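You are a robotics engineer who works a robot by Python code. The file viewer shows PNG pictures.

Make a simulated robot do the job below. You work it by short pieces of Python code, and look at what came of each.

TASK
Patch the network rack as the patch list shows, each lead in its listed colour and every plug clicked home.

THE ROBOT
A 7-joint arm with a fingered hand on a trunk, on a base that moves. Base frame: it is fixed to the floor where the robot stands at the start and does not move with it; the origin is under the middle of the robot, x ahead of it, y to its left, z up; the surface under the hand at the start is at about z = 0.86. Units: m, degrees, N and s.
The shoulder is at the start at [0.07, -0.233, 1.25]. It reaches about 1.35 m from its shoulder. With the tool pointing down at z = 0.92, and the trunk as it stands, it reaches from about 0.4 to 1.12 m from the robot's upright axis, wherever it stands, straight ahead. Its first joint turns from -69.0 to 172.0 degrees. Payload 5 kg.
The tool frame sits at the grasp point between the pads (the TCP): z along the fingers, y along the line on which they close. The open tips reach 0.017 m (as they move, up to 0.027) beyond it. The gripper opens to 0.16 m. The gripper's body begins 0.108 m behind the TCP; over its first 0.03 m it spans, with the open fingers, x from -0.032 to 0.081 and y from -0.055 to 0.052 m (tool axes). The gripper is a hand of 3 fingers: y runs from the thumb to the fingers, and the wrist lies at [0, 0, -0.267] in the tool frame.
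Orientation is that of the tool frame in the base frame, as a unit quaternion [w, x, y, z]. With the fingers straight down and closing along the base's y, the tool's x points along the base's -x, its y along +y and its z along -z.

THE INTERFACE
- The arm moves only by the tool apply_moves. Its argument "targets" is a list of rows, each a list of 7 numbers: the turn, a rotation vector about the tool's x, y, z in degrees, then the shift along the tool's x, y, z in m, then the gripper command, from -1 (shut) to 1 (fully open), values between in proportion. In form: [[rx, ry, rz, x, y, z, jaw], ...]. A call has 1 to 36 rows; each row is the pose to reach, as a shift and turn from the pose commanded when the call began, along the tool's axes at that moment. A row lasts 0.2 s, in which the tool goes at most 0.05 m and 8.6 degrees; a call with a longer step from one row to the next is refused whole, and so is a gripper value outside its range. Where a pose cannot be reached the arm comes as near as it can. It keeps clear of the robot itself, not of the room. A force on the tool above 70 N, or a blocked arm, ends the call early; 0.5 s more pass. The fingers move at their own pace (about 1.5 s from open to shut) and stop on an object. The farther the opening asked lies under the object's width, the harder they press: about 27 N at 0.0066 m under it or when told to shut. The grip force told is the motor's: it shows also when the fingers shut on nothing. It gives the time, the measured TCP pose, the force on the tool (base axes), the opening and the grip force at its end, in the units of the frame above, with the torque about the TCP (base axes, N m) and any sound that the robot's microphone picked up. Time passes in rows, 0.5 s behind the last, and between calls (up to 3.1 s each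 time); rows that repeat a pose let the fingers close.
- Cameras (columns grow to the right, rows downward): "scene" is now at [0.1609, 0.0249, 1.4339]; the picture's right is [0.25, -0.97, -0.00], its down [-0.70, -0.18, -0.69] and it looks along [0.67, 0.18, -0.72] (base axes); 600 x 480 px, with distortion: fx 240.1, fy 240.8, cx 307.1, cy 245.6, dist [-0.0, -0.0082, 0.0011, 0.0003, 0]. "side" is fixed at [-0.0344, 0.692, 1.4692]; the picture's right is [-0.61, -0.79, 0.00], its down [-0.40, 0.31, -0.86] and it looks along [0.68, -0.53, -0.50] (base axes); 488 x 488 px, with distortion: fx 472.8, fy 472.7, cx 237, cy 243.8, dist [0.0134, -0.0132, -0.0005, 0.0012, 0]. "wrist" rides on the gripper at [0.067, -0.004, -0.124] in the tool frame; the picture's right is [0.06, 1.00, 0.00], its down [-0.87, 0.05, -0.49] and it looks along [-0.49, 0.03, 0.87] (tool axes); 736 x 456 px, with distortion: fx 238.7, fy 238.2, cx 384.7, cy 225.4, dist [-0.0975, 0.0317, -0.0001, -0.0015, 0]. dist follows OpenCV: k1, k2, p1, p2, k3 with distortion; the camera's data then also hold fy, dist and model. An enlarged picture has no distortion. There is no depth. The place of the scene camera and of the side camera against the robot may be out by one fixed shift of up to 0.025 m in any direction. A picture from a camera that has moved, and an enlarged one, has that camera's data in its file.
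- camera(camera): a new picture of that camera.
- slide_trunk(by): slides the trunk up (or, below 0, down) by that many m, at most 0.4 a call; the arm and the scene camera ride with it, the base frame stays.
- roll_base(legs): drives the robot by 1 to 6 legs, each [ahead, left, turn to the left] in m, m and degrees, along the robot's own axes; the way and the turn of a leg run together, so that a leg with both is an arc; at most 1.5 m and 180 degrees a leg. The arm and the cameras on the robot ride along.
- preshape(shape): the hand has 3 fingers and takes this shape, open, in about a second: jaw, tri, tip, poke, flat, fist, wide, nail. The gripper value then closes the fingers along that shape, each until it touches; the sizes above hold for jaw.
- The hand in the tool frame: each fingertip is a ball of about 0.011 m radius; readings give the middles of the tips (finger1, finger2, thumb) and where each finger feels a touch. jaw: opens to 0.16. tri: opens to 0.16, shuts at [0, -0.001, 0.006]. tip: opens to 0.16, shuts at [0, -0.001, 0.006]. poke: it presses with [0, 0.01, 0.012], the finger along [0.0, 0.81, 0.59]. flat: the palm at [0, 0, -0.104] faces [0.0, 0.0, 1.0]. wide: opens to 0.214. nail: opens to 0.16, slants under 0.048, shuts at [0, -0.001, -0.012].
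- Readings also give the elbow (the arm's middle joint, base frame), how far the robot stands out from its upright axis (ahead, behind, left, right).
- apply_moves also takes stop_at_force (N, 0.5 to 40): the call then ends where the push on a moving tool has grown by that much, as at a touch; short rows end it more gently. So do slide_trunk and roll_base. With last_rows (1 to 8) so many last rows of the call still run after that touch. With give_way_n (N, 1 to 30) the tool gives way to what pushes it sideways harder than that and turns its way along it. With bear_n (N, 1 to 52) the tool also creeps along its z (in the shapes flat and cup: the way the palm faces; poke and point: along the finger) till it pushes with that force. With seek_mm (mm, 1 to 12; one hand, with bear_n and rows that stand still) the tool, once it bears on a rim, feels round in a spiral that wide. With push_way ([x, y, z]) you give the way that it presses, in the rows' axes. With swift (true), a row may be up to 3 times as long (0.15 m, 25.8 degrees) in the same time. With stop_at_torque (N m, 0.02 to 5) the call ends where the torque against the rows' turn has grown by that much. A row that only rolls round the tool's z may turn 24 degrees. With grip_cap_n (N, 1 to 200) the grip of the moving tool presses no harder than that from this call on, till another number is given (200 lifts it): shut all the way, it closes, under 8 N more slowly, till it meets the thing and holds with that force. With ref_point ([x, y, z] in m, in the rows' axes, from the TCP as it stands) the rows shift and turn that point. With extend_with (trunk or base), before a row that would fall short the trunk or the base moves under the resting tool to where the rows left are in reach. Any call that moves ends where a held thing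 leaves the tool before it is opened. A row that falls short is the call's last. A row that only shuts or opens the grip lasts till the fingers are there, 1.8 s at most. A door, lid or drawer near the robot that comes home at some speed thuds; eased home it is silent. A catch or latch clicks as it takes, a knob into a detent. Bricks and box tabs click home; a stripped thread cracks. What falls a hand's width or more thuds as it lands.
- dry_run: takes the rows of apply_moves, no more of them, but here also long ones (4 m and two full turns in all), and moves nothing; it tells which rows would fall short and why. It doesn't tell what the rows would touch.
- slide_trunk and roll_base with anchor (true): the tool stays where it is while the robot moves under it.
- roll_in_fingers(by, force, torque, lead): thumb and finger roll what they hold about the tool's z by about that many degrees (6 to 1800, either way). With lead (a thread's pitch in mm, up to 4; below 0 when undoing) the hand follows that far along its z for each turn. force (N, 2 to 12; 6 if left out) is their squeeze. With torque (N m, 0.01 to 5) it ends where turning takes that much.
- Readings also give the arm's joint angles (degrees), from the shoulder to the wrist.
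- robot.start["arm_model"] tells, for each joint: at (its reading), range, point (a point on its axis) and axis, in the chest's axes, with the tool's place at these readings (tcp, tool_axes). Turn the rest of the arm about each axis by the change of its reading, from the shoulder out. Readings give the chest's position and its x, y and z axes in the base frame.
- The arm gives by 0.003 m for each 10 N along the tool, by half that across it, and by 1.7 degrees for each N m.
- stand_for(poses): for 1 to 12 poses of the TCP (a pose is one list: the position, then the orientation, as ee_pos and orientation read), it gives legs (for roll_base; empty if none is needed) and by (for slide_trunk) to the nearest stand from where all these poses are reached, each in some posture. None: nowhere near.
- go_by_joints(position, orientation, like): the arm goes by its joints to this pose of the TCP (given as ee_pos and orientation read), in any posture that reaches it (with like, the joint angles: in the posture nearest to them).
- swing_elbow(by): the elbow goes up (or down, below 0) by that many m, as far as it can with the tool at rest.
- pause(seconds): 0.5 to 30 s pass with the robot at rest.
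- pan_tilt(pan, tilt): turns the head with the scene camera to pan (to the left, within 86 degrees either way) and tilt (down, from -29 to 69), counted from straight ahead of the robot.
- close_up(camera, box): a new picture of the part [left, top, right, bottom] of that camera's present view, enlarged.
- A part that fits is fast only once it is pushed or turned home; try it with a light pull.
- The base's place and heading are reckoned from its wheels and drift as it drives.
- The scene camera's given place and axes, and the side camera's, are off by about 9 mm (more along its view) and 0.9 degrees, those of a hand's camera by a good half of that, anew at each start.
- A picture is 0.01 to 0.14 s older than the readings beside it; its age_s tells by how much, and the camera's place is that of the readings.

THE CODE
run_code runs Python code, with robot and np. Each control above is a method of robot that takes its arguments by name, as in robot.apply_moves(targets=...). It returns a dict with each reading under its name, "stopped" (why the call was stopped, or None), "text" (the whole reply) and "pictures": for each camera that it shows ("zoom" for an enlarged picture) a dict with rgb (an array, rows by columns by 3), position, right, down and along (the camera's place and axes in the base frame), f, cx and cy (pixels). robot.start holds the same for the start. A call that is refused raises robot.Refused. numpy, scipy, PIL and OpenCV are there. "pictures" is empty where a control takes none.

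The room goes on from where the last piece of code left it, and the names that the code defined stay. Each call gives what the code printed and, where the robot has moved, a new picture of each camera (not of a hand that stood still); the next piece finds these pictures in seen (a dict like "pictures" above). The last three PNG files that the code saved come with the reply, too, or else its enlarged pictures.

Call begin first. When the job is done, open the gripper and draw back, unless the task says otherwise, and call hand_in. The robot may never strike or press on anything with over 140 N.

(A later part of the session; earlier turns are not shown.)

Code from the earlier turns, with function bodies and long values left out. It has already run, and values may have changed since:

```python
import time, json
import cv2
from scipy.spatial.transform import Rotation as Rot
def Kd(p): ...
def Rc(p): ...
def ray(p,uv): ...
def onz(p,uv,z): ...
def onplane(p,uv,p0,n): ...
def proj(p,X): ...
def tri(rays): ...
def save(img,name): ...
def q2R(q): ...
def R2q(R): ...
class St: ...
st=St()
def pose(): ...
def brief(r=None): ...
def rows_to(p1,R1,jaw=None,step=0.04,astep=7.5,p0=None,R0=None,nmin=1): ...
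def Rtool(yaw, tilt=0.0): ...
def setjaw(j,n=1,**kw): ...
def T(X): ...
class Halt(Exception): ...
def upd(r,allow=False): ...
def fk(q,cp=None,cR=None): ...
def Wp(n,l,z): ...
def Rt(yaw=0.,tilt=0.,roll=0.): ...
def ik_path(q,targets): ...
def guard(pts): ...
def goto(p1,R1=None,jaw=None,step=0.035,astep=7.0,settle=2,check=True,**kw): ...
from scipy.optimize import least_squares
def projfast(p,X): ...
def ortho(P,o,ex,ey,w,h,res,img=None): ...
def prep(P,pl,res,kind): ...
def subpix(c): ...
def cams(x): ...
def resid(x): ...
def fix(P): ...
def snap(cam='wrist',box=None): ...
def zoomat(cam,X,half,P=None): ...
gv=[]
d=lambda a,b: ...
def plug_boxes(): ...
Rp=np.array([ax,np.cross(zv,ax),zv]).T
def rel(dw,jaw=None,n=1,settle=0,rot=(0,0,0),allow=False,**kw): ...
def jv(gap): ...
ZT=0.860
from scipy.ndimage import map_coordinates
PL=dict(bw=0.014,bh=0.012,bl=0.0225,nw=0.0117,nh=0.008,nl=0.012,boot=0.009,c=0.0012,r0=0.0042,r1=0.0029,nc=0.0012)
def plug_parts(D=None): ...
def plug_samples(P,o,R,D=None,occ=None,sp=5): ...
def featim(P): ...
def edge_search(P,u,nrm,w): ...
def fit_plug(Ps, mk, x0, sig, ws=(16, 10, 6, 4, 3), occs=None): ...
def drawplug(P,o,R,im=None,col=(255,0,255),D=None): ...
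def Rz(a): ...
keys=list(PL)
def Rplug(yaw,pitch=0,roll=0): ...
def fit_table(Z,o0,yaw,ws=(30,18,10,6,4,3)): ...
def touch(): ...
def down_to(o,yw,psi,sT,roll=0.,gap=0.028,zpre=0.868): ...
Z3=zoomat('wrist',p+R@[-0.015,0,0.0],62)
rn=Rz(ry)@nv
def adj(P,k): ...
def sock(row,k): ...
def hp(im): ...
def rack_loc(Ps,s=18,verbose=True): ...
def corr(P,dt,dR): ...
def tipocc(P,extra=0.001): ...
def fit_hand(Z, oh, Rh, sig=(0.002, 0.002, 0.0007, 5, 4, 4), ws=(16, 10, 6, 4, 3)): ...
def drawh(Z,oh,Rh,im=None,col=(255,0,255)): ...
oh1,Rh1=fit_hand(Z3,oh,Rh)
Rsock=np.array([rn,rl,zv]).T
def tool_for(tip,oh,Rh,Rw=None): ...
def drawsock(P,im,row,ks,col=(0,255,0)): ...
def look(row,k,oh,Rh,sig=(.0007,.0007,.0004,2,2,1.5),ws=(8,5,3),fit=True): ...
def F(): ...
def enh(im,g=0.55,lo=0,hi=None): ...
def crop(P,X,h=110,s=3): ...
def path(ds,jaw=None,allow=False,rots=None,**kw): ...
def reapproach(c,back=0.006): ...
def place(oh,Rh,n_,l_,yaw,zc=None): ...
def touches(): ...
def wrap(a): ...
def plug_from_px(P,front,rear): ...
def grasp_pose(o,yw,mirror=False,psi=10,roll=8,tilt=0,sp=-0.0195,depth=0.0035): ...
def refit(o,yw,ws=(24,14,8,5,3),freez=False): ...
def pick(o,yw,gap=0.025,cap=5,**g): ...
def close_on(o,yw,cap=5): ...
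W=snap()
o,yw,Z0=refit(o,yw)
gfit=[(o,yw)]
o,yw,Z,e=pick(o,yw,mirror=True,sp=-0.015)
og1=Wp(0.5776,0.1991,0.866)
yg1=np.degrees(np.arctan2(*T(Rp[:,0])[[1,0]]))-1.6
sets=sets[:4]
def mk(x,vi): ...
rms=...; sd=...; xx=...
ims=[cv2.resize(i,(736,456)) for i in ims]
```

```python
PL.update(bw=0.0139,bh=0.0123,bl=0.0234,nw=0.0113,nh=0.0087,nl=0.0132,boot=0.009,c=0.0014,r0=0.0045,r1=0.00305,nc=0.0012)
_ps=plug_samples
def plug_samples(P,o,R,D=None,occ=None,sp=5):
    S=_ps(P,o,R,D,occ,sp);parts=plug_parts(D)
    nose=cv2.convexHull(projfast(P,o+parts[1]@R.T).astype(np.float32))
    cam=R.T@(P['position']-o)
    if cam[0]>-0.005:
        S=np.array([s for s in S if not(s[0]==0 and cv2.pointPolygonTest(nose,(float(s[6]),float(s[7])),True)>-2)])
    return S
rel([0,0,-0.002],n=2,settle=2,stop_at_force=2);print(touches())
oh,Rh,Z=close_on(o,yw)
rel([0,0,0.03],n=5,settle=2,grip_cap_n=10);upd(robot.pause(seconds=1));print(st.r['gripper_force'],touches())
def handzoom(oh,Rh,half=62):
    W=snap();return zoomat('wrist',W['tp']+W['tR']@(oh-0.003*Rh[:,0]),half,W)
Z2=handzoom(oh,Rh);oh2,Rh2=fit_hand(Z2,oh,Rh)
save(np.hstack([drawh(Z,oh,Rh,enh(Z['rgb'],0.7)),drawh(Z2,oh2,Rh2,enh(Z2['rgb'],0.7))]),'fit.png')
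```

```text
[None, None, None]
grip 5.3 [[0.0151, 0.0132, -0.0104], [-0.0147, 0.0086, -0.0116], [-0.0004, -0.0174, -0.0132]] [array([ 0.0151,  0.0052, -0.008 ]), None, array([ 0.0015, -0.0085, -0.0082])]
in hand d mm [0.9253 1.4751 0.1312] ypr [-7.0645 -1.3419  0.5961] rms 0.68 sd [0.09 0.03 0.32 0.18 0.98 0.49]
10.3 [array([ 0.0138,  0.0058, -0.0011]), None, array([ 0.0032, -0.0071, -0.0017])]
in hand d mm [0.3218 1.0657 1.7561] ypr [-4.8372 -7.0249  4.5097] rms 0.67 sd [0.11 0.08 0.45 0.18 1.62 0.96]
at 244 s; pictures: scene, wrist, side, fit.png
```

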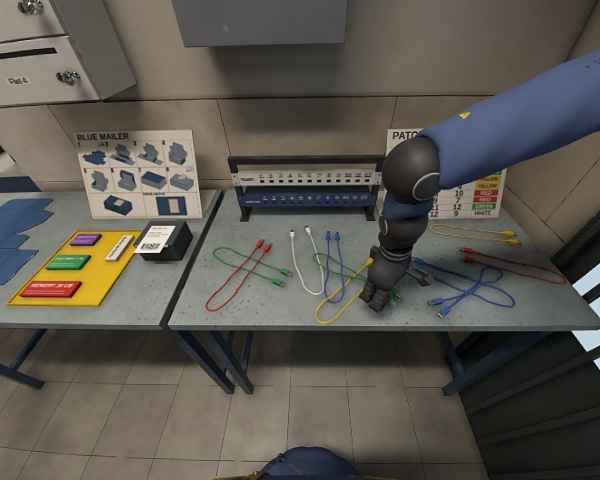

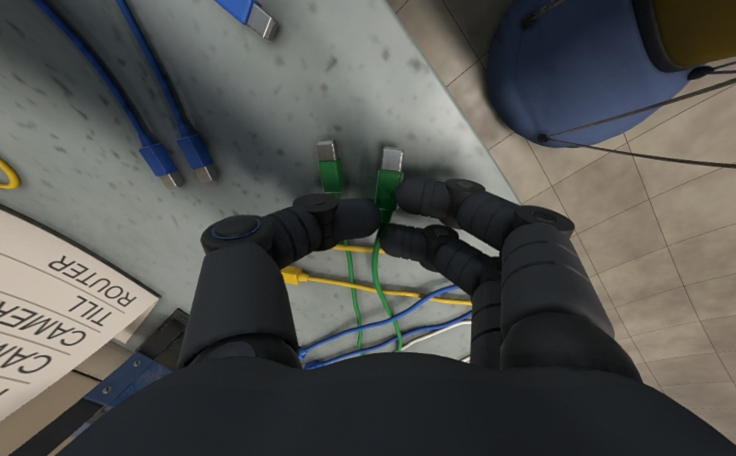

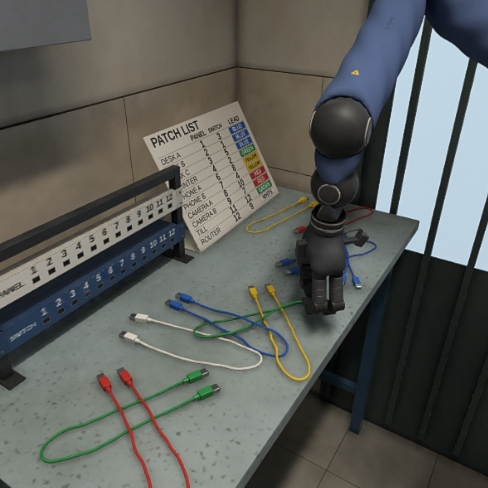

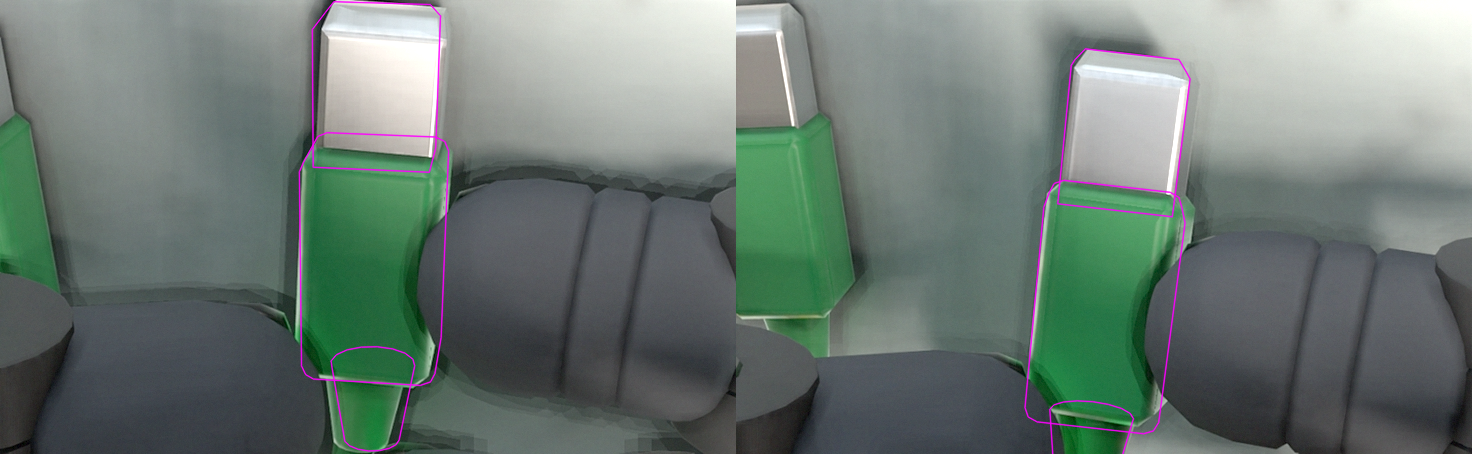

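```python
oh,Rh=oh2,Rh2
def carry(oh,Rh,n_,l_,z_,yaw,**kw):
    R=Rplug(yaw)@Rh.T;return goto(Wp(n_,l_,z_)-R@oh,R,**kw)
carry(oh,Rh,0.56,-0.09,0.93,-85,step=0.02,settle=0)
carry(oh,Rh,0.66,-0.09,0.92,-45,step=0.02,settle=0)
carry(oh,Rh,0.735,-0.06,0.90,-20,step=0.02,settle=1);print(touches(),T(st.r['elbow']))
og=place(oh,Rh,0.735,-0.06,-20)
goto(Wp(0.70,-0.05,0.94),Rt(70),settle=0);goto(Wp(0.705,-0.05,0.92),Rt(-10),jaw=jv(0.05),settle=3)
```

```text
[array([ 0.014 ,  0.0055, -0.0003]), None, array([ 0.0042, -0.0079, -0.0016])] [ 0.4793 -0.3932  1.432 ]
STOPPED: stopped in row 3: the force on the tool changed by as much as was asked; the commanded pose now lies on the row's line, as far along as the tool got
at 264 s; pictures: scene, wrist, side
```

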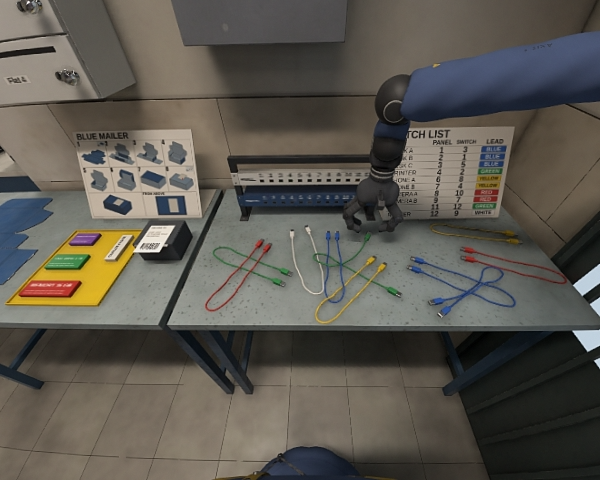

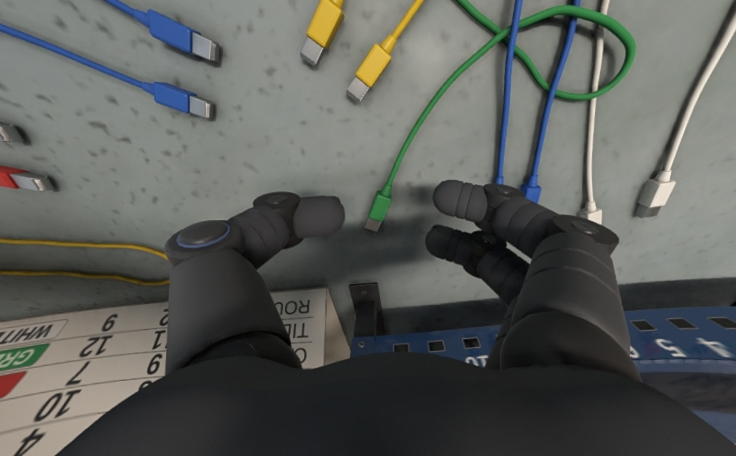

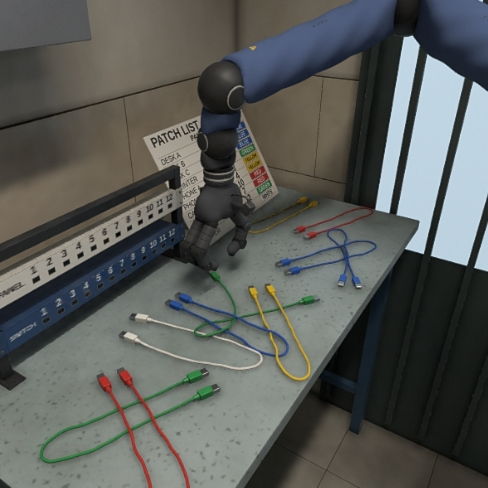

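```python
def fit_table(Z,o0,yaw,ws=(30,18,10,6,4,3),sz=0.002):
    def mk(x,vi): return np.array([x[0],x[1],x[3]]),Rplug(x[2],x[4],x[5]),None
    x,rms,sd=fit_plug([Z],mk,[o0[0],o0[1],yaw,ZT+PL['bh']/2,0,0],[.004,.004,8,sz,0.3,0.3],ws,[tipocc(Z)])
    o,R,_=mk(x,0);print('plug on table',T(o),'yaw %.1f rms %.2f dz %.1f'%(x[2],rms,(x[3]-ZT-PL['bh']/2)*1000));return o,x[2]
G=dict(psi=15,roll=5,tilt=6,sp=-0.0185,depth=0.0035)
W=snap();o,yw=plug_from_px(W,(376,220),(384,197));o,yw,Z0=refit(o,yw)
o,yw,Z,e=pick(o,yw,**G)
rel([0,0,-0.008],n=12,stop_at_force=1.5);upd(robot.pause(seconds=0.6));t=touches();print(t)
o1,yw1,Z1=refit(o,yw,(14,8,5,3))
print('touch height over the plug underside, mm',[((Z1['tp']+Z1['tR']@k)[2]-(o1[2]-PL['bh']/2))*1000 for k in t if k is not None])
save(np.hstack([drawplug(Z,o,Rplug(yw),enh(Z['rgb'],0.7)),drawplug(Z1,o1,Rplug(yw1),enh(Z1['rgb'],0.7))]),'fit.png')
p,R=grasp_pose(o1,yw1,**G);print(Rplug(yw1).T@(Z1['tp']-p)*1000)
```

```text
plug on table [ 0.7377 -0.0634  0.8645] yaw -27.6 rms 0.51 dz -1.7
plug on table [ 0.7362 -0.0639  0.8653] yaw -27.2 rms 0.58 dz -0.8
plug on table [ 0.7421 -0.0648  0.858 ] yaw -26.0 rms 0.65 dz -8.1
grasp err (fwd,left,up) mm [-4.8 -1.   6.9] [None, None, None]
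STOPPED: stopped in row 8: the force on the tool changed by as much as was asked; the commanded pose now lies on the row's line, as far along as the tool got
[array([ 0.0198,  0.0192, -0.001 ]), None, None]
plug on table [ 0.7373 -0.0624  0.8679] yaw -27.3 rms 0.42 dz 1.8
touch height over the plug underside, mm [np.float64(-1.7461291343330299)]
[ 1.1452 -1.5552 -4.2527]
at 274 s; pictures: scene, wrist, side, fit.png
```

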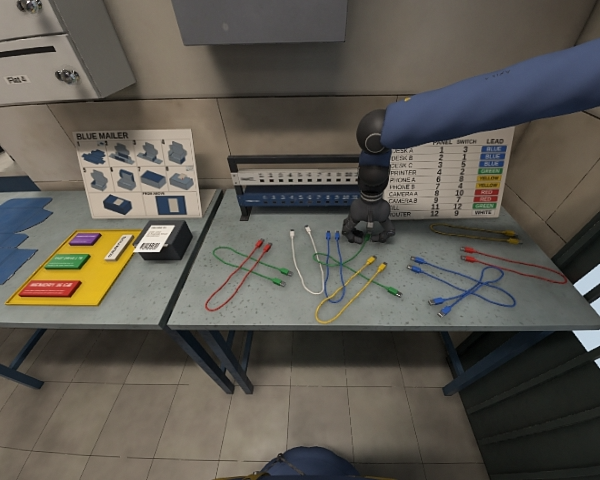

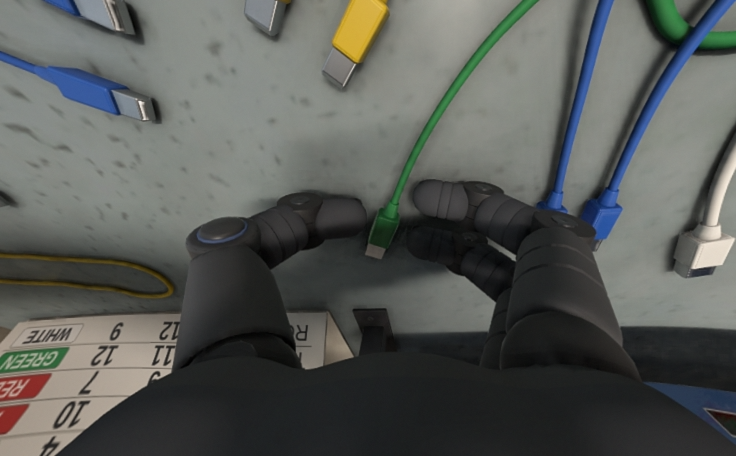

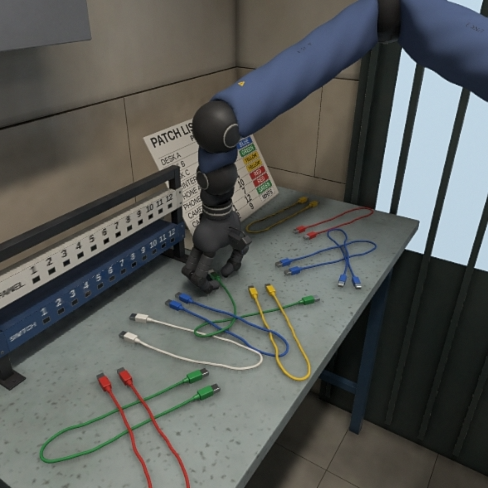

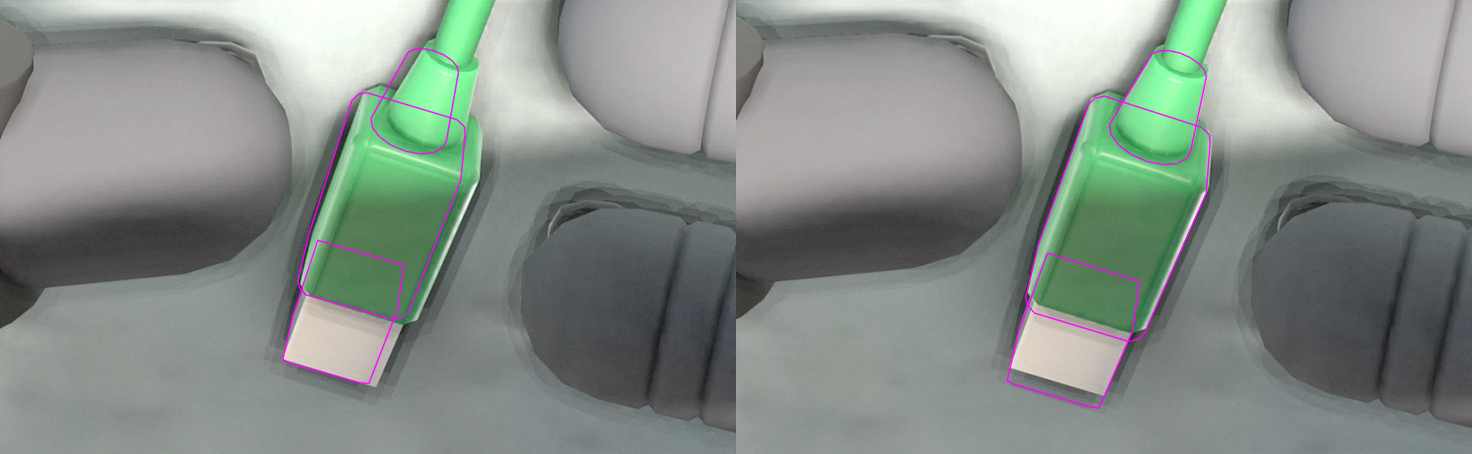

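```python
CDIR={'green':(-.45,.8,-.35),'red':(.82,-.41,-.41),'blue':(-.6,-.17,.78),'yellow':(.55,.25,-.8),'white':(.75,-.45,-.3)}
st.col='green'
def chroma(P,col):
    k='ch'+col
    if k not in P:
        f=cv2.GaussianBlur(P['rgb'].astype(np.float32),(0,0),0.8 if col!='white' else 1.3)
        c=(f/(f.sum(2,keepdims=True)+15))@np.array(CDIR[col],np.float32)
        if col=='white':
            c=np.clip(c/0.03,-1,1.2)*0.5+0.6*np.log(f.mean(2)+10)
        else: c=np.clip(c/0.2,-0.2,1.0)
        P[k]=c
    return P[k]
def edge_search2(P,S,w,col):
    u=S[:,6:8];nrm=S[:,4:6];t=np.arange(-w-1,w+1.01,0.5);pts=u[:,None,:]+t[None,:,None]*nrm[:,None,:];tg=np.c_[-nrm[:,1],nrm[:,0]]
    def prof(I): return np.mean([map_coordinates(I,[pts[...,1]+k*tg[:,1:2],pts[...,0]+k*tg[:,0:1]],order=1,mode='nearest') for k in(-1.5,0,1.5)],0)
    c=prof(chroma(P,col));gc=np.clip(c[:,:-4]-c[:,4:],0,None)
    Fm=featim(P);f=np.stack([prof(Fm[...,k]) for k in range(3)],-1);gf=np.linalg.norm(f[:,4:]-f[:,:-4],axis=2)
    isn=(S[:,0]==1)[:,None]
    g=np.where(isn,gf,gc+(0.15*gf if w<=3 else 0));tt=t[2:-2]
    i=np.argmax(g*np.exp(-0.5*(tt/(1.0*w))**2),1);k=np.arange(len(u));i=np.clip(i,1,len(tt)-2)
    den=g[k,i-1]-2*g[k,i]+g[k,i+1];d=np.clip(np.where(den<-1e-6,0.5*(g[k,i-1]-g[k,i+1])/np.minimum(den,-1e-6),0),-1,1)
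    wt=np.clip(g[k,i]/0.25,0,1)*np.where(isn[:,0],0.7 if w<=8 else 0.0,1.)
    return tt[i]+0.5*d,wt
def fit_plug(Ps,mk,x0,sig,ws=(16,10,6,4,3),occs=None,col=None):
    x=np.array(x0,float);x0=x.copy();sig=np.array(sig,float);col=col or st.col
    for w in ws:
        obs=[]
        for vi,P in enumerate(Ps):
            o,R,D=mk(x,vi);S=plug_samples(P,o,R,D,occs[vi] if occs else None)
            H,W_=P['rgb'].shape[:2];S=S[(S[:,6]>3)&(S[:,6]<W_-3)&(S[:,7]>3)&(S[:,7]<H-3)]
            t,g=edge_search2(P,S,w,col);obs.append((S,S[:,6:8]+t[:,None]*S[:,4:6],g))
        def res(y):
            xx=x0+y*sig;rr=[]
            for vi,P in enumerate(Ps):
                o,R,D=mk(xx,vi);parts=plug_parts(D);V=np.vstack(parts);of=np.array([0,len(parts[0]),len(parts[0])+len(parts[1])])
                S,tg,wt=obs[vi];U=projfast(P,o+V@R.T);k=of[S[:,0].astype(int)]
                u=U[k+S[:,1].astype(int)]*(1-S[:,3:4])+U[k+S[:,2].astype(int)]*S[:,3:4]
                e=((u-tg)*S[:,4:6]).sum(1);c=max(0.8,w/2.5)
                rr.append(wt*np.sign(e)*np.sqrt(c*c*np.log1p((e/c)**2))/max(1.5,w/1.5))
            return np.r_[np.concatenate(rr),y]
        s=least_squares(res,(x-x0)/sig,max_nfev=15);x=x0+s.x*sig
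    r=s.fun[:-len(x)]*max(1.5,w/1.5)
    return x,float(np.sqrt(np.mean(r**2))),np.sqrt(np.diag(np.linalg.inv(s.jac.T@s.jac)))*sig
oZ=Wp(0.7365,-0.063,0.866)
sets=sets[:4]+[(Z0,oZ,-27.3),(Z,oZ,-27.3),(Z1,oZ,-27.3)]
def mk(x,vi):
    D={k:x[i] for i,k in enumerate(keys)};v=x[11+6*vi:17+6*vi];P,o_,y_=sets[vi]
    return np.array([o_[0],o_[1],ZT+D['bh']/2])+v[:3],Rplug(y_+v[3],v[4],v[5]),D
sg=[0.001]*7+[0.0003]*4+[.002,.002,.0015,3,.5,.3]*6+[.002,.002,.0003,3,.5,.3]
xx,rms,sd=fit_plug([s[0] for s in sets],mk,np.r_[[PL[k] for k in keys],np.zeros(42)],sg,ws=(20,12,8,6,4,3,3))
print(rms,{k:round(float(xx[i]*1000),2) for i,k in enumerate(keys)},sd[:11]*1000);print(xx[11:].reshape(-1,6))
ims=[drawplug(s[0],*mk(xx,i)[:2],im=enh(s[0]['rgb'],0.7),D=mk(xx,i)[2]) for i,s in enumerate(sets)]
ims=[cv2.resize(i,(736,456))[:,150:560] for i in ims]+[np.zeros((456,410,3))]
save(np.vstack([np.hstack(ims[:4]),np.hstack(ims[4:])]),'fit.png')
```

```text
0.5778923354893686 {'bw': 13.68, 'bh': 11.92, 'bl': 23.6, 'nw': 12.06, 'nh': 7.18, 'nl': 13.09, 'boot': 8.96, 'c': 1.54, 'r0': 4.47, 'r1': 3.01, 'nc': 1.53} [0.0554 0.1956 0.148  0.1119 0.3198 0.1524 0.8825 0.1173 0.0743 0.1485 0.1439]
[[-0.      0.0001 -0.0013 -0.3023  0.1272  0.0732]
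 [ 0.0005  0.     -0.0003 -0.0802  0.0321  0.0459]
 [-0.0004 -0.0003 -0.0018 -0.147   0.0673 -0.35  ]
 [-0.0006 -0.0002  0.0019 -0.4906 -0.3143 -0.0645]
 [ 0.0005 -0.0001  0.0002 -0.0173 -0.3161 -0.0814]
 [ 0.0002  0.0004 -0.0008 -0.6056 -0.2709 -0.1123]
 [ 0.001   0.0005  0.0002 -0.6178 -0.0921 -0.191 ]]
at 274 s; pictures: fit.png
```

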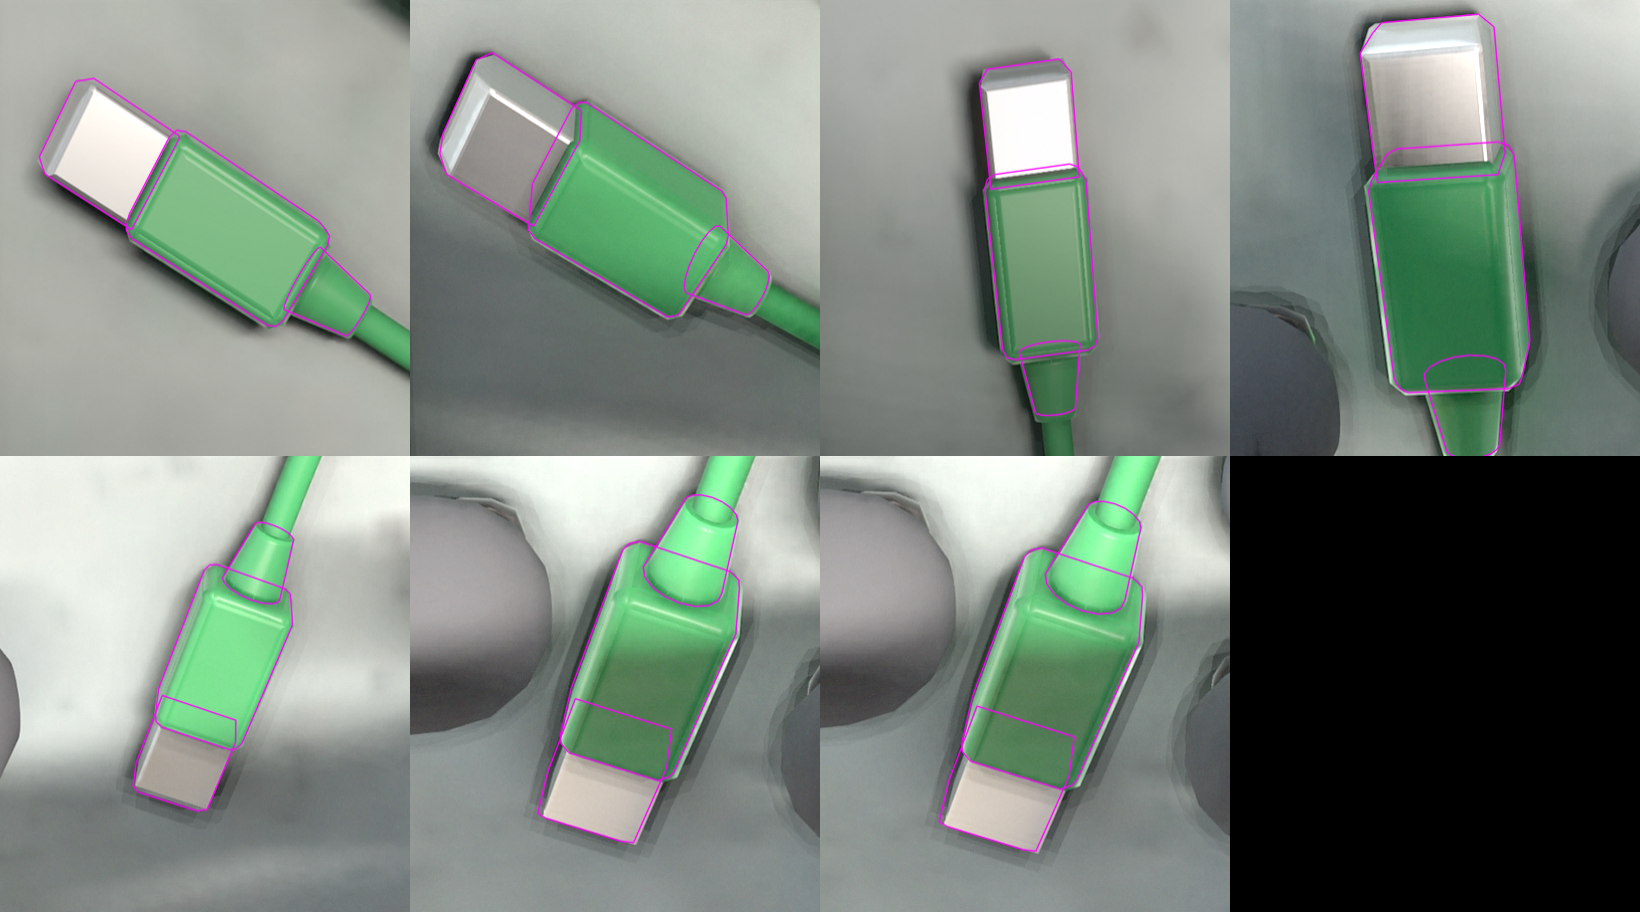

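```python
PL.update(bw=0.0138,bh=0.012,bl=0.0236,nw=0.0117,nh=0.0079,nl=0.0130,boot=0.009,c=0.0015,r0=0.0045,r1=0.0030,nc=0.0013)
def fit_table(Z,o0,yaw,ws=(30,18,10,6,4,3),sz=0.0012):
    def mk(x,vi): return np.array([x[0],x[1],x[3]]),Rplug(x[2],x[4],x[5]),None
    x,rms,sd=fit_plug([Z],mk,[o0[0],o0[1],yaw,ZT+PL['bh']/2,0,0],[.006,.006,10,sz,0.3,0.3],ws,[tipocc(Z)])
    o,R,_=mk(x,0);print('plug on table',T(o),'yaw %.1f rms %.2f dz %.1f'%(x[2],rms,(x[3]-ZT-PL['bh']/2)*1000));return o,x[2]
def trim(o,yw,G,tol=(1.2,1.5,0.7),n=3):
    for i in range(n+1):
        o,yw,Z=refit(o,yw,(16,10,6,4,3));p,R=grasp_pose(o,yw,**G);e=Rplug(yw).T@(Z['tp']-p)
        print('  grasp err (fwd,left,up) mm',(e*1000).round(1),touches())
        if (np.abs(e)*1000<tol).all() or i==n: break
        rel((p-Z['tp'])*0.85,n=2,settle=2,stop_at_force=2);upd(robot.pause(seconds=0.5))
    return o,yw,Z
o,yw,Z=trim(oZ,-27.8,G)
oh,Rh,Zc=close_on(o,yw)
def ypr(Rh): # hand attitude needed for a level plug: psi, tilt, roll
    R=Rh.T@np.array([[-1,0,0],[0,1,0],[0,0,-1.]]);a=Rot.from_matrix(R).as_euler('ZYX',degrees=True);return np.array([a[0],-a[1],-a[2]]).round(1)
def lift_squeeze(oh,Rh,cap=20,h=0.035):
    rel([0,0,h],n=6,settle=1);setjaw(-1,n=2,grip_cap_n=cap);upd(robot.pause(seconds=1.5));print('grip',st.r['gripper_force'],st.r['fingertips'],touches())
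    Z=handzoom(oh,Rh);oh,Rh=fit_hand(Z,oh,Rh,(.002,.002,.001,5,4,4),(20,12,8,5,3,3));print('oh',oh*1000,'psi,tilt,roll',ypr(Rh));return oh,Rh,Z
oh2,Rh2,Z2=lift_squeeze(oh,Rh)
def show(*items,name='fit.png'):
    save(np.hstack([cv2.resize(i,(736,456))[:,130:610] for i in items]),name)
show(drawplug(Z,o,Rplug(yw),enh(Z['rgb'],0.7)),drawh(Zc,oh,Rh,enh(Zc['rgb'],0.7)),drawh(Z2,oh2,Rh2,enh(Z2['rgb'],0.7)))
```

```text
plug on table [ 0.738  -0.0629  0.8655] yaw -27.8 rms 0.72 dz -0.5
  grasp err (fwd,left,up) mm [ 0.3 -1.7 -1.7] [array([ 0.0198,  0.0192, -0.001 ]), None, None]
plug on table [ 0.7388 -0.0635  0.8658] yaw -27.8 rms 0.72 dz -0.2
  grasp err (fwd,left,up) mm [ 0.1  0.4 -1.2] [None, None, None]
plug on table [ 0.738  -0.0649  0.865 ] yaw -27.9 rms 0.72 dz -1.0
  grasp err (fwd,left,up) mm [ 0.2 -0.9  0.1] [None, None, None]
grip 4.9 [[0.0145, 0.0066, -0.0103], [-0.015, 0.013, -0.011], [0.0001, -0.0176, -0.013]] [None, array([-0.0132,  0.0045, -0.0056]), array([-0.0016, -0.0077, -0.0075])]
in hand d mm [-1.6241  1.6882  0.0169] ypr [ 7.4544 -1.0939 -2.9289] rms 0.49 sd [0.26 0.2  0.36 0.49 0.6  1.15]
grip 8.7 [[0.0156, 0.0066, -0.0111], [-0.015, 0.013, -0.011], [0.0005, -0.0167, -0.0132]] [None, array([-0.0143,  0.0058, -0.0007]), array([-0.0033, -0.0072, -0.0031])]
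in hand d mm [2.7925 0.9884 0.7516] ypr [ 2.2669 -2.4039 -3.5869] rms 0.57 sd [0.68 0.62 0.89 1.46 3.31 2.57]
oh [-24.0179  -1.9602   3.4887] psi,tilt,roll [ 4.4 10.4 -1.1]
at 284 s; pictures: scene, wrist, side, fit.png
```

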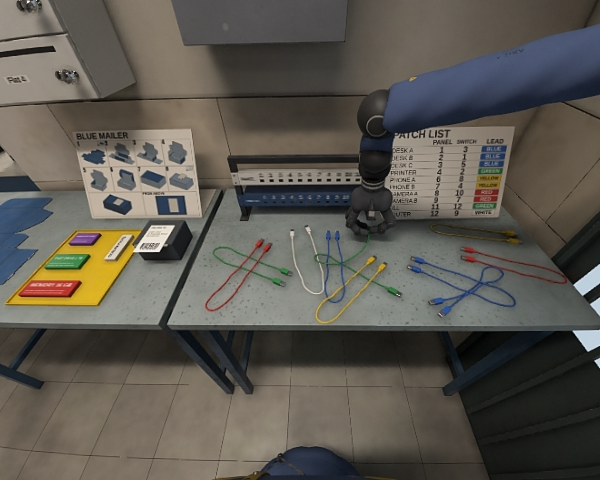

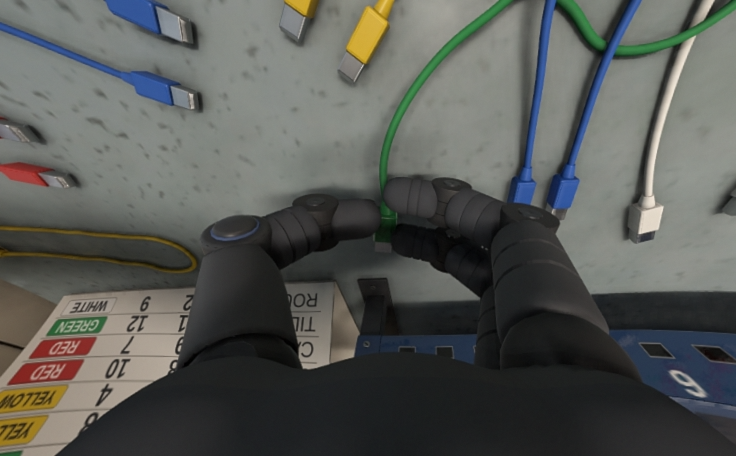

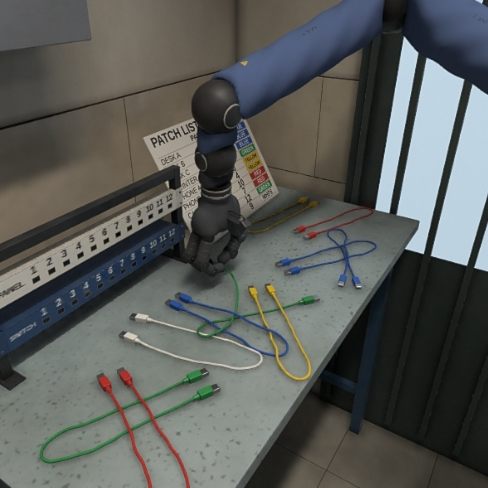

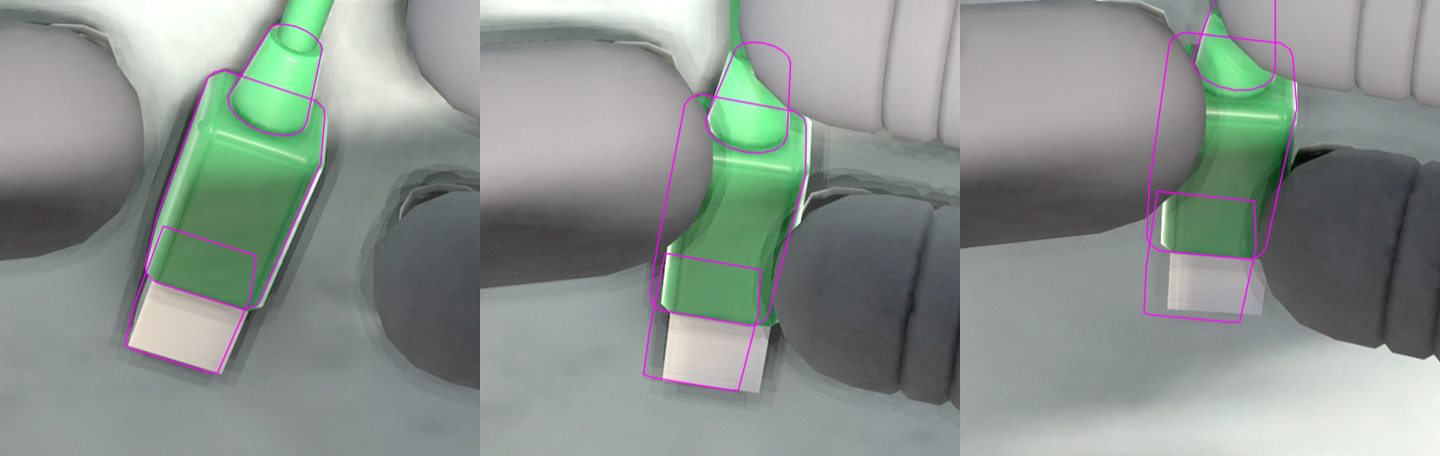

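```python
def score(P,o,R,occ,col=None):
    col=col or st.col;S=plug_samples(P,o,R,None,occ,4);H,W_=P['rgb'].shape[:2];S=S[(S[:,6]>3)&(S[:,6]<W_-3)&(S[:,7]>3)&(S[:,7]<H-3)]
    u=S[:,6:8];n=S[:,4:6];I=chroma(P,col);Fm=featim(P)
    def at(I,d): q=u+d*n;return map_coordinates(I,[q[:,1],q[:,0]],order=1,mode='nearest')
    gc=np.clip(at(I,-2.5)-at(I,1.5),0,None);gf=np.linalg.norm([at(Fm[...,k],-1.5)-at(Fm[...,k],1.5) for k in range(3)],axis=0)
    return float(np.clip(np.where(S[:,0]==1,gf,gc+0.3*gf)/0.35,0,1).sum())
def fit_hand(Z,oh,Rh,sig=(.002,.002,.0007,5,4,4),ws=(16,10,6,4,3),multi=False):
    piv=np.array([-0.018,0,0.002])
    def mk(x,vi):
        R=Rh@Rot.from_euler('ZYX',[x[3],-x[4],x[5]],degrees=True).as_matrix()
        return Z['tp']+Z['tR']@(oh+x[:3]+Rh@piv-R@piv),Z['tR']@R,None
    occ=tipocc(Z,0.0003);starts=[np.zeros(6)]
    if multi:
        rng=np.random.default_rng(0);C=rng.normal(size=(500,6))*np.array(sig)*[.7,.7,.7,1.2,1.2,.7]
        sc=[score(Z,*mk(c,0)[:2],occ) for c in C];starts+=[C[i] for i in np.argsort(sc)[-7:]]
    best=None
    for j,s0 in enumerate(starts):
        x,rms,sd=fit_plug2([Z],mk,np.zeros(6),sig,ws if j==0 else (8,6,4,3),[occ],xi=s0)
        sc=score(Z,*mk(x,0)[:2],occ)-0.5*np.sum((x/np.array(sig))**2)
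        if best is None or sc>best[0]: best=(sc,x,rms,sd)
    sc,x,rms,sd=best
    o,R,_=mk(x,0);print('in hand d mm',(x[:3]*1000).round(1),'ypr',x[3:].round(1),'rms %.2f score %.0f'%(rms,sc),'sd',np.r_[sd[:3]*1000,sd[3:]].round(1))
    return Z['tR'].T@(o-Z['tp']),Z['tR'].T@R
def fit_plug2(Ps,mk,x0,sig,ws=(16,10,6,4,3),occs=None,col=None,xi=None):
    x0=np.array(x0,float);x=x0.copy() if xi is None else np.array(xi,float);sig=np.array(sig,float);col=col or st.col
    parts=plug_parts();V=np.vstack(parts);of=np.array([0,len(parts[0]),len(parts[0])+len(parts[1])])
    for w in ws:
        obs=[]
        for vi,P in enumerate(Ps):
            o,R,D=mk(x,vi);S=plug_samples(P,o,R,D,occs[vi] if occs else None,4)
            H,W_=P['rgb'].shape[:2];S=S[(S[:,6]>3)&(S[:,6]<W_-3)&(S[:,7]>3)&(S[:,7]<H-3)]
            t,g=edge_search2(P,S,w,col);k=of[S[:,0].astype(int)]
            obs.append((V[k+S[:,1].astype(int)]*(1-S[:,3:4])+V[k+S[:,2].astype(int)]*S[:,3:4],S[:,6:8]+t[:,None]*S[:,4:6],S[:,4:6],g))
        def res(y):
            xx=x0+y*sig;rr=[]
            for vi,P in enumerate(Ps):
                o,R,D=mk(xx,vi);X,tg,nr,wt=obs[vi];e=((projfast(P,o+X@R.T)-tg)*nr).sum(1);c=max(0.8,w/2.5)
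                rr.append(wt*np.sign(e)*np.sqrt(c*c*np.log1p((e/c)**2))/max(1.5,w/2))
            return np.r_[np.concatenate(rr),y]
        s=least_squares(res,(x-x0)/sig,max_nfev=10);x=x0+s.x*sig
    r=s.fun[:-len(x)]*max(1.5,w/2)
    return x,float(np.sqrt(np.mean(r**2))),np.sqrt(np.diag(np.linalg.inv(s.jac.T@s.jac)))*sig
t0=time.time()
oh,Rh=Zc['tR'].T@(o-Zc['tp']),Zc['tR'].T@Rplug(yw)
oh,Rh=fit_hand(Zc,oh,Rh,(.002,.002,.0005,9,2,2),multi=True);print(oh*1000,ypr(Rh))
upd(robot.pause(seconds=2));print(st.r['gripper_force'],st.r['finger_gap'],st.r['fingertips'],touches())
Z2=handzoom(oh,Rh);oh2,Rh2=fit_hand(Z2,oh,Rh,(.002,.0015,.001,4,8,4),multi=True);print(oh2*1000,ypr(Rh2),time.time()-t0)
p,R=pose();zc=zoomat('scene',p,50)
show(drawh(Zc,oh,Rh,enh(Zc['rgb'],0.7)),drawh(Z2,oh2,Rh2,enh(Z2['rgb'],0.7)),enh(zc['rgb'],0.7))
```

```text
in hand d mm [-1.8 -0.2  0.6] ypr [11.8 -1.2 -2. ] rms 0.72 score 119 sd [0.2 0.  0.4 0.2 0.3 0.7]
[-27.4904  -1.1754   3.3987] [3.1 7.5 3.1]
8.8 0.0007 [[0.0156, 0.0066, -0.0111], [-0.015, 0.013, -0.011], [0.0005, -0.0167, -0.0132]] [None, array([-0.0135,  0.0061, -0.0013]), array([-0.0038, -0.0089, -0.0034])]
in hand d mm [0.4 0.7 2.2] ypr [ 2.1 -6.5 -2.4] rms 0.72 score 90 sd [0.3 0.  0.5 0.2 0.4 0.9]
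[-26.4568   0.1602   7.5788] [ 0.4 14.1  0.7] 10.423915386199951
at 286 s; pictures: scene, wrist, side, fit.png
```

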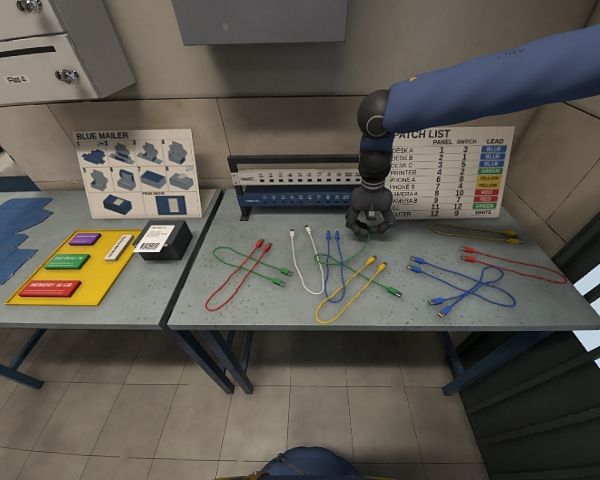

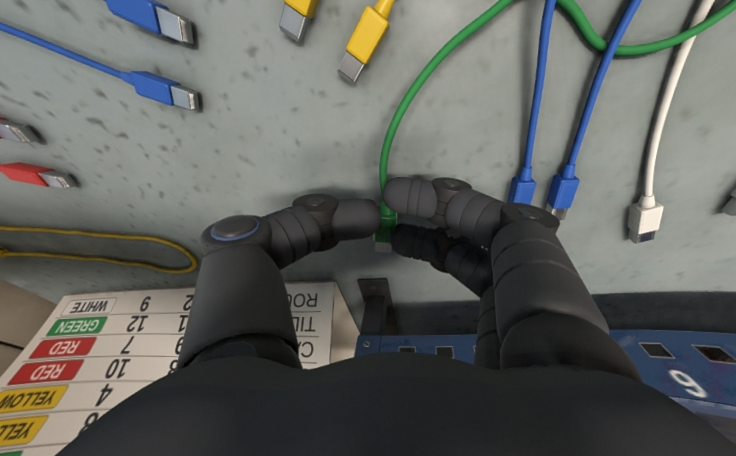

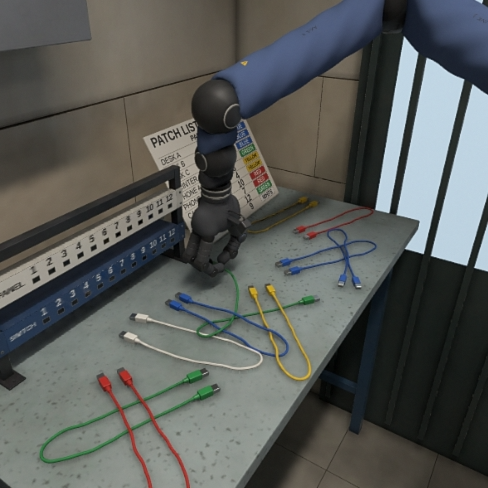

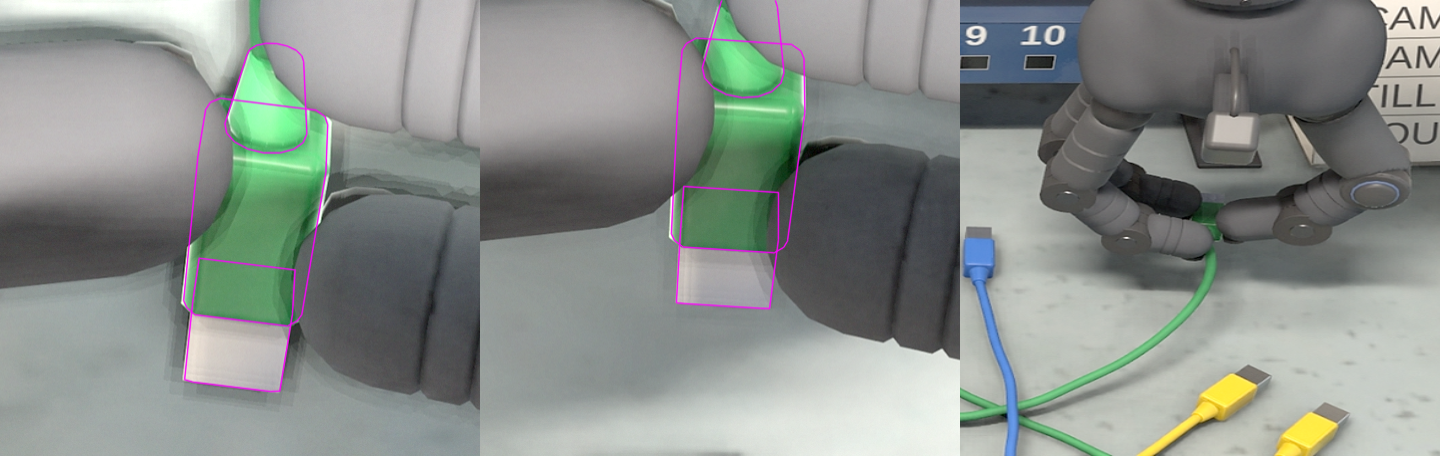

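```python
oh,Rh=oh2,Rh2
def to_socket(row,k,oh,Rh,pre=0.05,stop=0.008):
    p1,R1=tool_for(sock(row,k)-rn*pre,oh,Rh);goto(p1,R1,step=0.02,settle=1)
    upd(robot.pause(seconds=0.6))
    Z=handzoom(oh,Rh);oh,Rh=fit_hand(Z,oh,Rh,(.001,.001,.0005,3,4,2),(12,8,5,3,3));print('oh',oh*1000,'psi,tilt,roll',ypr(Rh),st.r['gripper_force'],touches())
    return oh,Rh,Z
def near_socket(row,k,oh,Rh,stop=0.007):
    p1,R1=tool_for(sock(row,k)-rn*stop,oh,Rh);goto(p1,R1,step=0.008,settle=3,stop_at_force=3);upd(robot.pause(seconds=0.6))
    return look(row,k,oh,Rh,sig=(.0005,.0005,.0003,1.5,1.5,1))
oh,Rh,Z=to_socket('S',12,oh,Rh);im0=drawh(Z,oh,Rh,enh(Z['rgb'],0.7))
oh,Rh,e,a,im=near_socket('S',12,oh,Rh)
save(np.hstack([cv2.resize(im0,(736,im.shape[0]))[:,200:550],enh(im,0.7)]),'fit.png')
```

```text
in hand d mm [-0.2 -0.1  0.4] ypr [ 0.1  0.2 -0.3] rms 0.70 score 92 sd [0.2 0.  0.4 0.2 0.3 0.8]
oh [-26.6609   0.1339   7.9181] psi,tilt,roll [ 0.2 13.8  0.4] 9.3 [None, array([-0.0135,  0.0063, -0.0012]), array([-0.0039, -0.0078, -0.0037])]
rack_loc n=3 dt(n,l,z)= [-1.4013  2.0923 -0.1266] rot [0.0162 0.0395 0.0795] rms mm 0.12
in hand d mm [-0.  -0.3 -0. ] ypr [ 0.2 -0.   0. ] rms 0.62 score 89 sd [0.2 0.1 0.3 0.2 0.3 0.7]
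tip-socket (in,left,up) mm [-7.23  1.17 -0.35] ypr [ 0.5  0.  -0.2]
at 291 s; pictures: scene, wrist, side, fit.png
```

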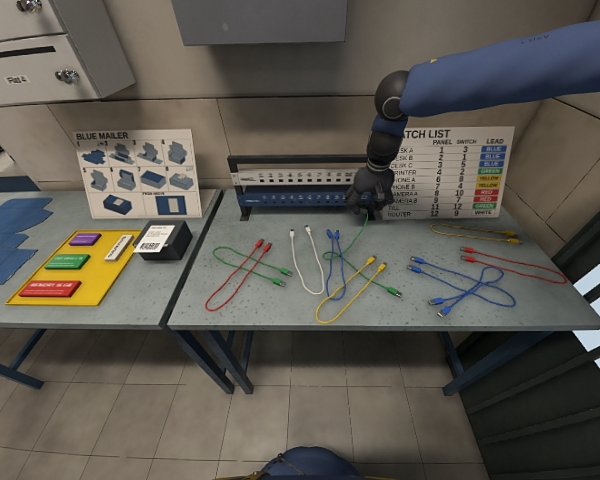

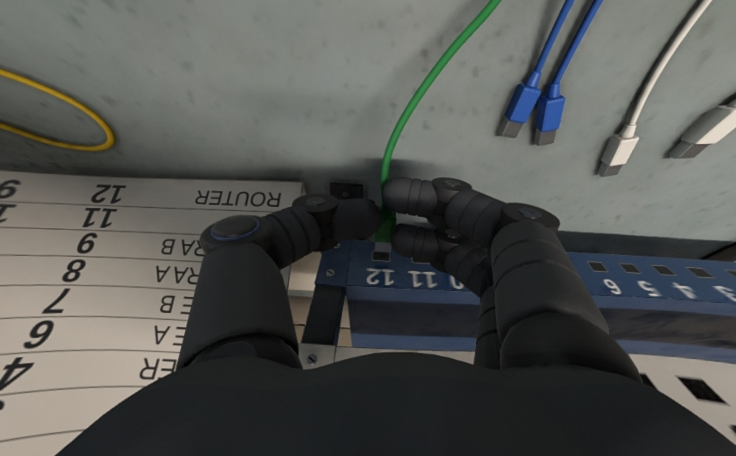

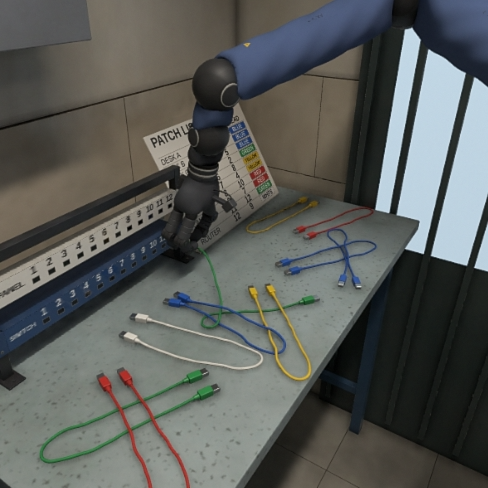

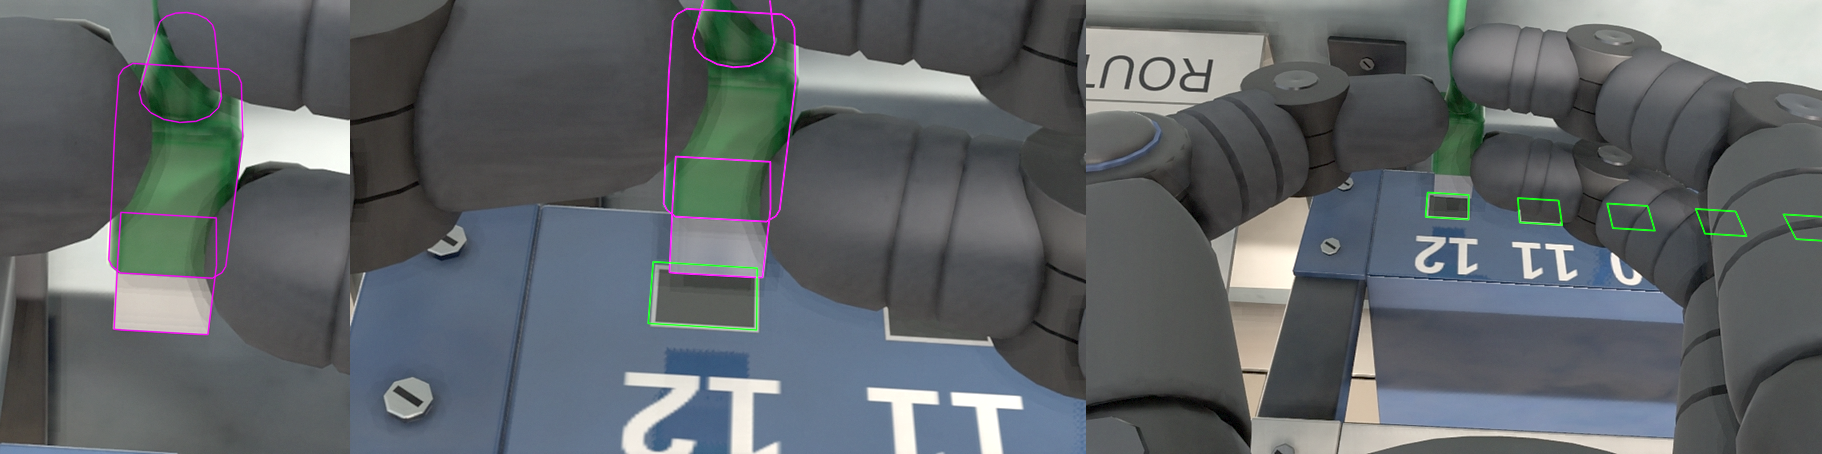

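```python
rel(Rsock@(np.array([-0.003,0,0.0004])-e),n=3,settle=3);upd(robot.pause(seconds=0.6))
oh,Rh,e,a,im1=look('S',12,oh,Rh,fit=False)
rel(Rsock@(np.array([0.0,0,0.0004])-e),n=3,settle=3,stop_at_force=3);upd(robot.pause(seconds=0.6))
oh,Rh,e,a,im1=look('S',12,oh,Rh,fit=False)
p0=pose()[0];ims=[]
for i in range(8):
    r=rel(Rsock@[0.0012,0,0],n=2,settle=3);print(F(),(Rsock.T@(pose()[0]-p0)*1000).round(1),r['gripper_force'],touches())
    if F()[0]<-8: break
oh3,Rh3,e,a,im2=look('S',12,oh,Rh,sig=(.002,.001,.001,2,5,2),ws=(14,8,5,3))
save(enh(np.hstack([im1[:,:736],im2[:,:736]]),0.7),'fit.png')
```

```text
rack_loc n=2 dt(n,l,z)= [-0.9619  0.7444  0.1355] rot [0.009  0.0215 0.0339] rms mm 0.08
tip-socket (in,left,up) mm [-4.34  0.27 -0.07] ypr [ 0.5  0.  -0.1]
rack_loc n=2 dt(n,l,z)= [-1.443   1.0305 -0.2906] rot [-0.0026  0.0432  0.0507] rms mm 0.09
tip-socket (in,left,up) mm [0.79 0.57 0.46] ypr [ 0.4  0.  -0.2]
[-0.   0.4  0.1] [ 1.1 -2.1 -1.1] 8.7 [None, array([-0.0142,  0.0062, -0.0012]), array([-0.0045, -0.0078, -0.0029])]
[-0.   0.5 -0. ] [ 3.1 -1.9 -1.6] 9.0 [None, array([-0.015 ,  0.0055, -0.0011]), array([-0.0038, -0.0083, -0.0028])]
[-0.1 -0.2 -0.3] [ 4.7 -0.1 -0.9] 8.9 [None, array([-0.0137,  0.0068, -0.0009]), array([-0.004 , -0.0084, -0.0031])]
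[-1.1  0.2 -0.3] [ 4.8 -1.  -1.7] 8.0 [None, array([-0.0144,  0.0061, -0.0002]), array([-0.0025, -0.0084, -0.0023])]
[-1.6  0.6 -0.2] [ 5.8 -0.6 -1.1] 9.0 [None, array([-0.0151,  0.0062, -0.0007]), array([-0.0025, -0.0088, -0.0018])]
[-3.6  0.2  1.1] [ 8.  -1.3 -2.5] 20.0 [None, array([-0.0146,  0.0068, -0.0003]), array([-0.0033, -0.0086, -0.0016])]
[-2.7 -0.6  1.1] [ 8.8 -1.4 -1.2] 19.9 [None, array([-0.0109,  0.0057,  0.0002]), array([-0.003 , -0.008 , -0.0024])]
[-3.4  0.1  0.6] [ 9.9 -0.6 -0.9] 19.9 [None, array([-0.0122,  0.0059,  0.    ]), array([-0.0014, -0.0083, -0.0025])]
rack_loc n=1 dt(n,l,z)= [-1.2016  0.4019 -1.5341] rot [-0.0161  0.0695  0.0125] rms mm 0.03
in hand d mm [ 1.9  0.1 -0.1] ypr [0.3 0.5 0.2] rms 0.68 score 71 sd [0.5 0.1 0.9 0.3 0.4 1. ]
tip-socket (in,left,up) mm [ 8.72  0.4  -0.62] ypr [0.7 0.6 0. ]
at 304 s; pictures: scene, wrist, side, fit.png
```

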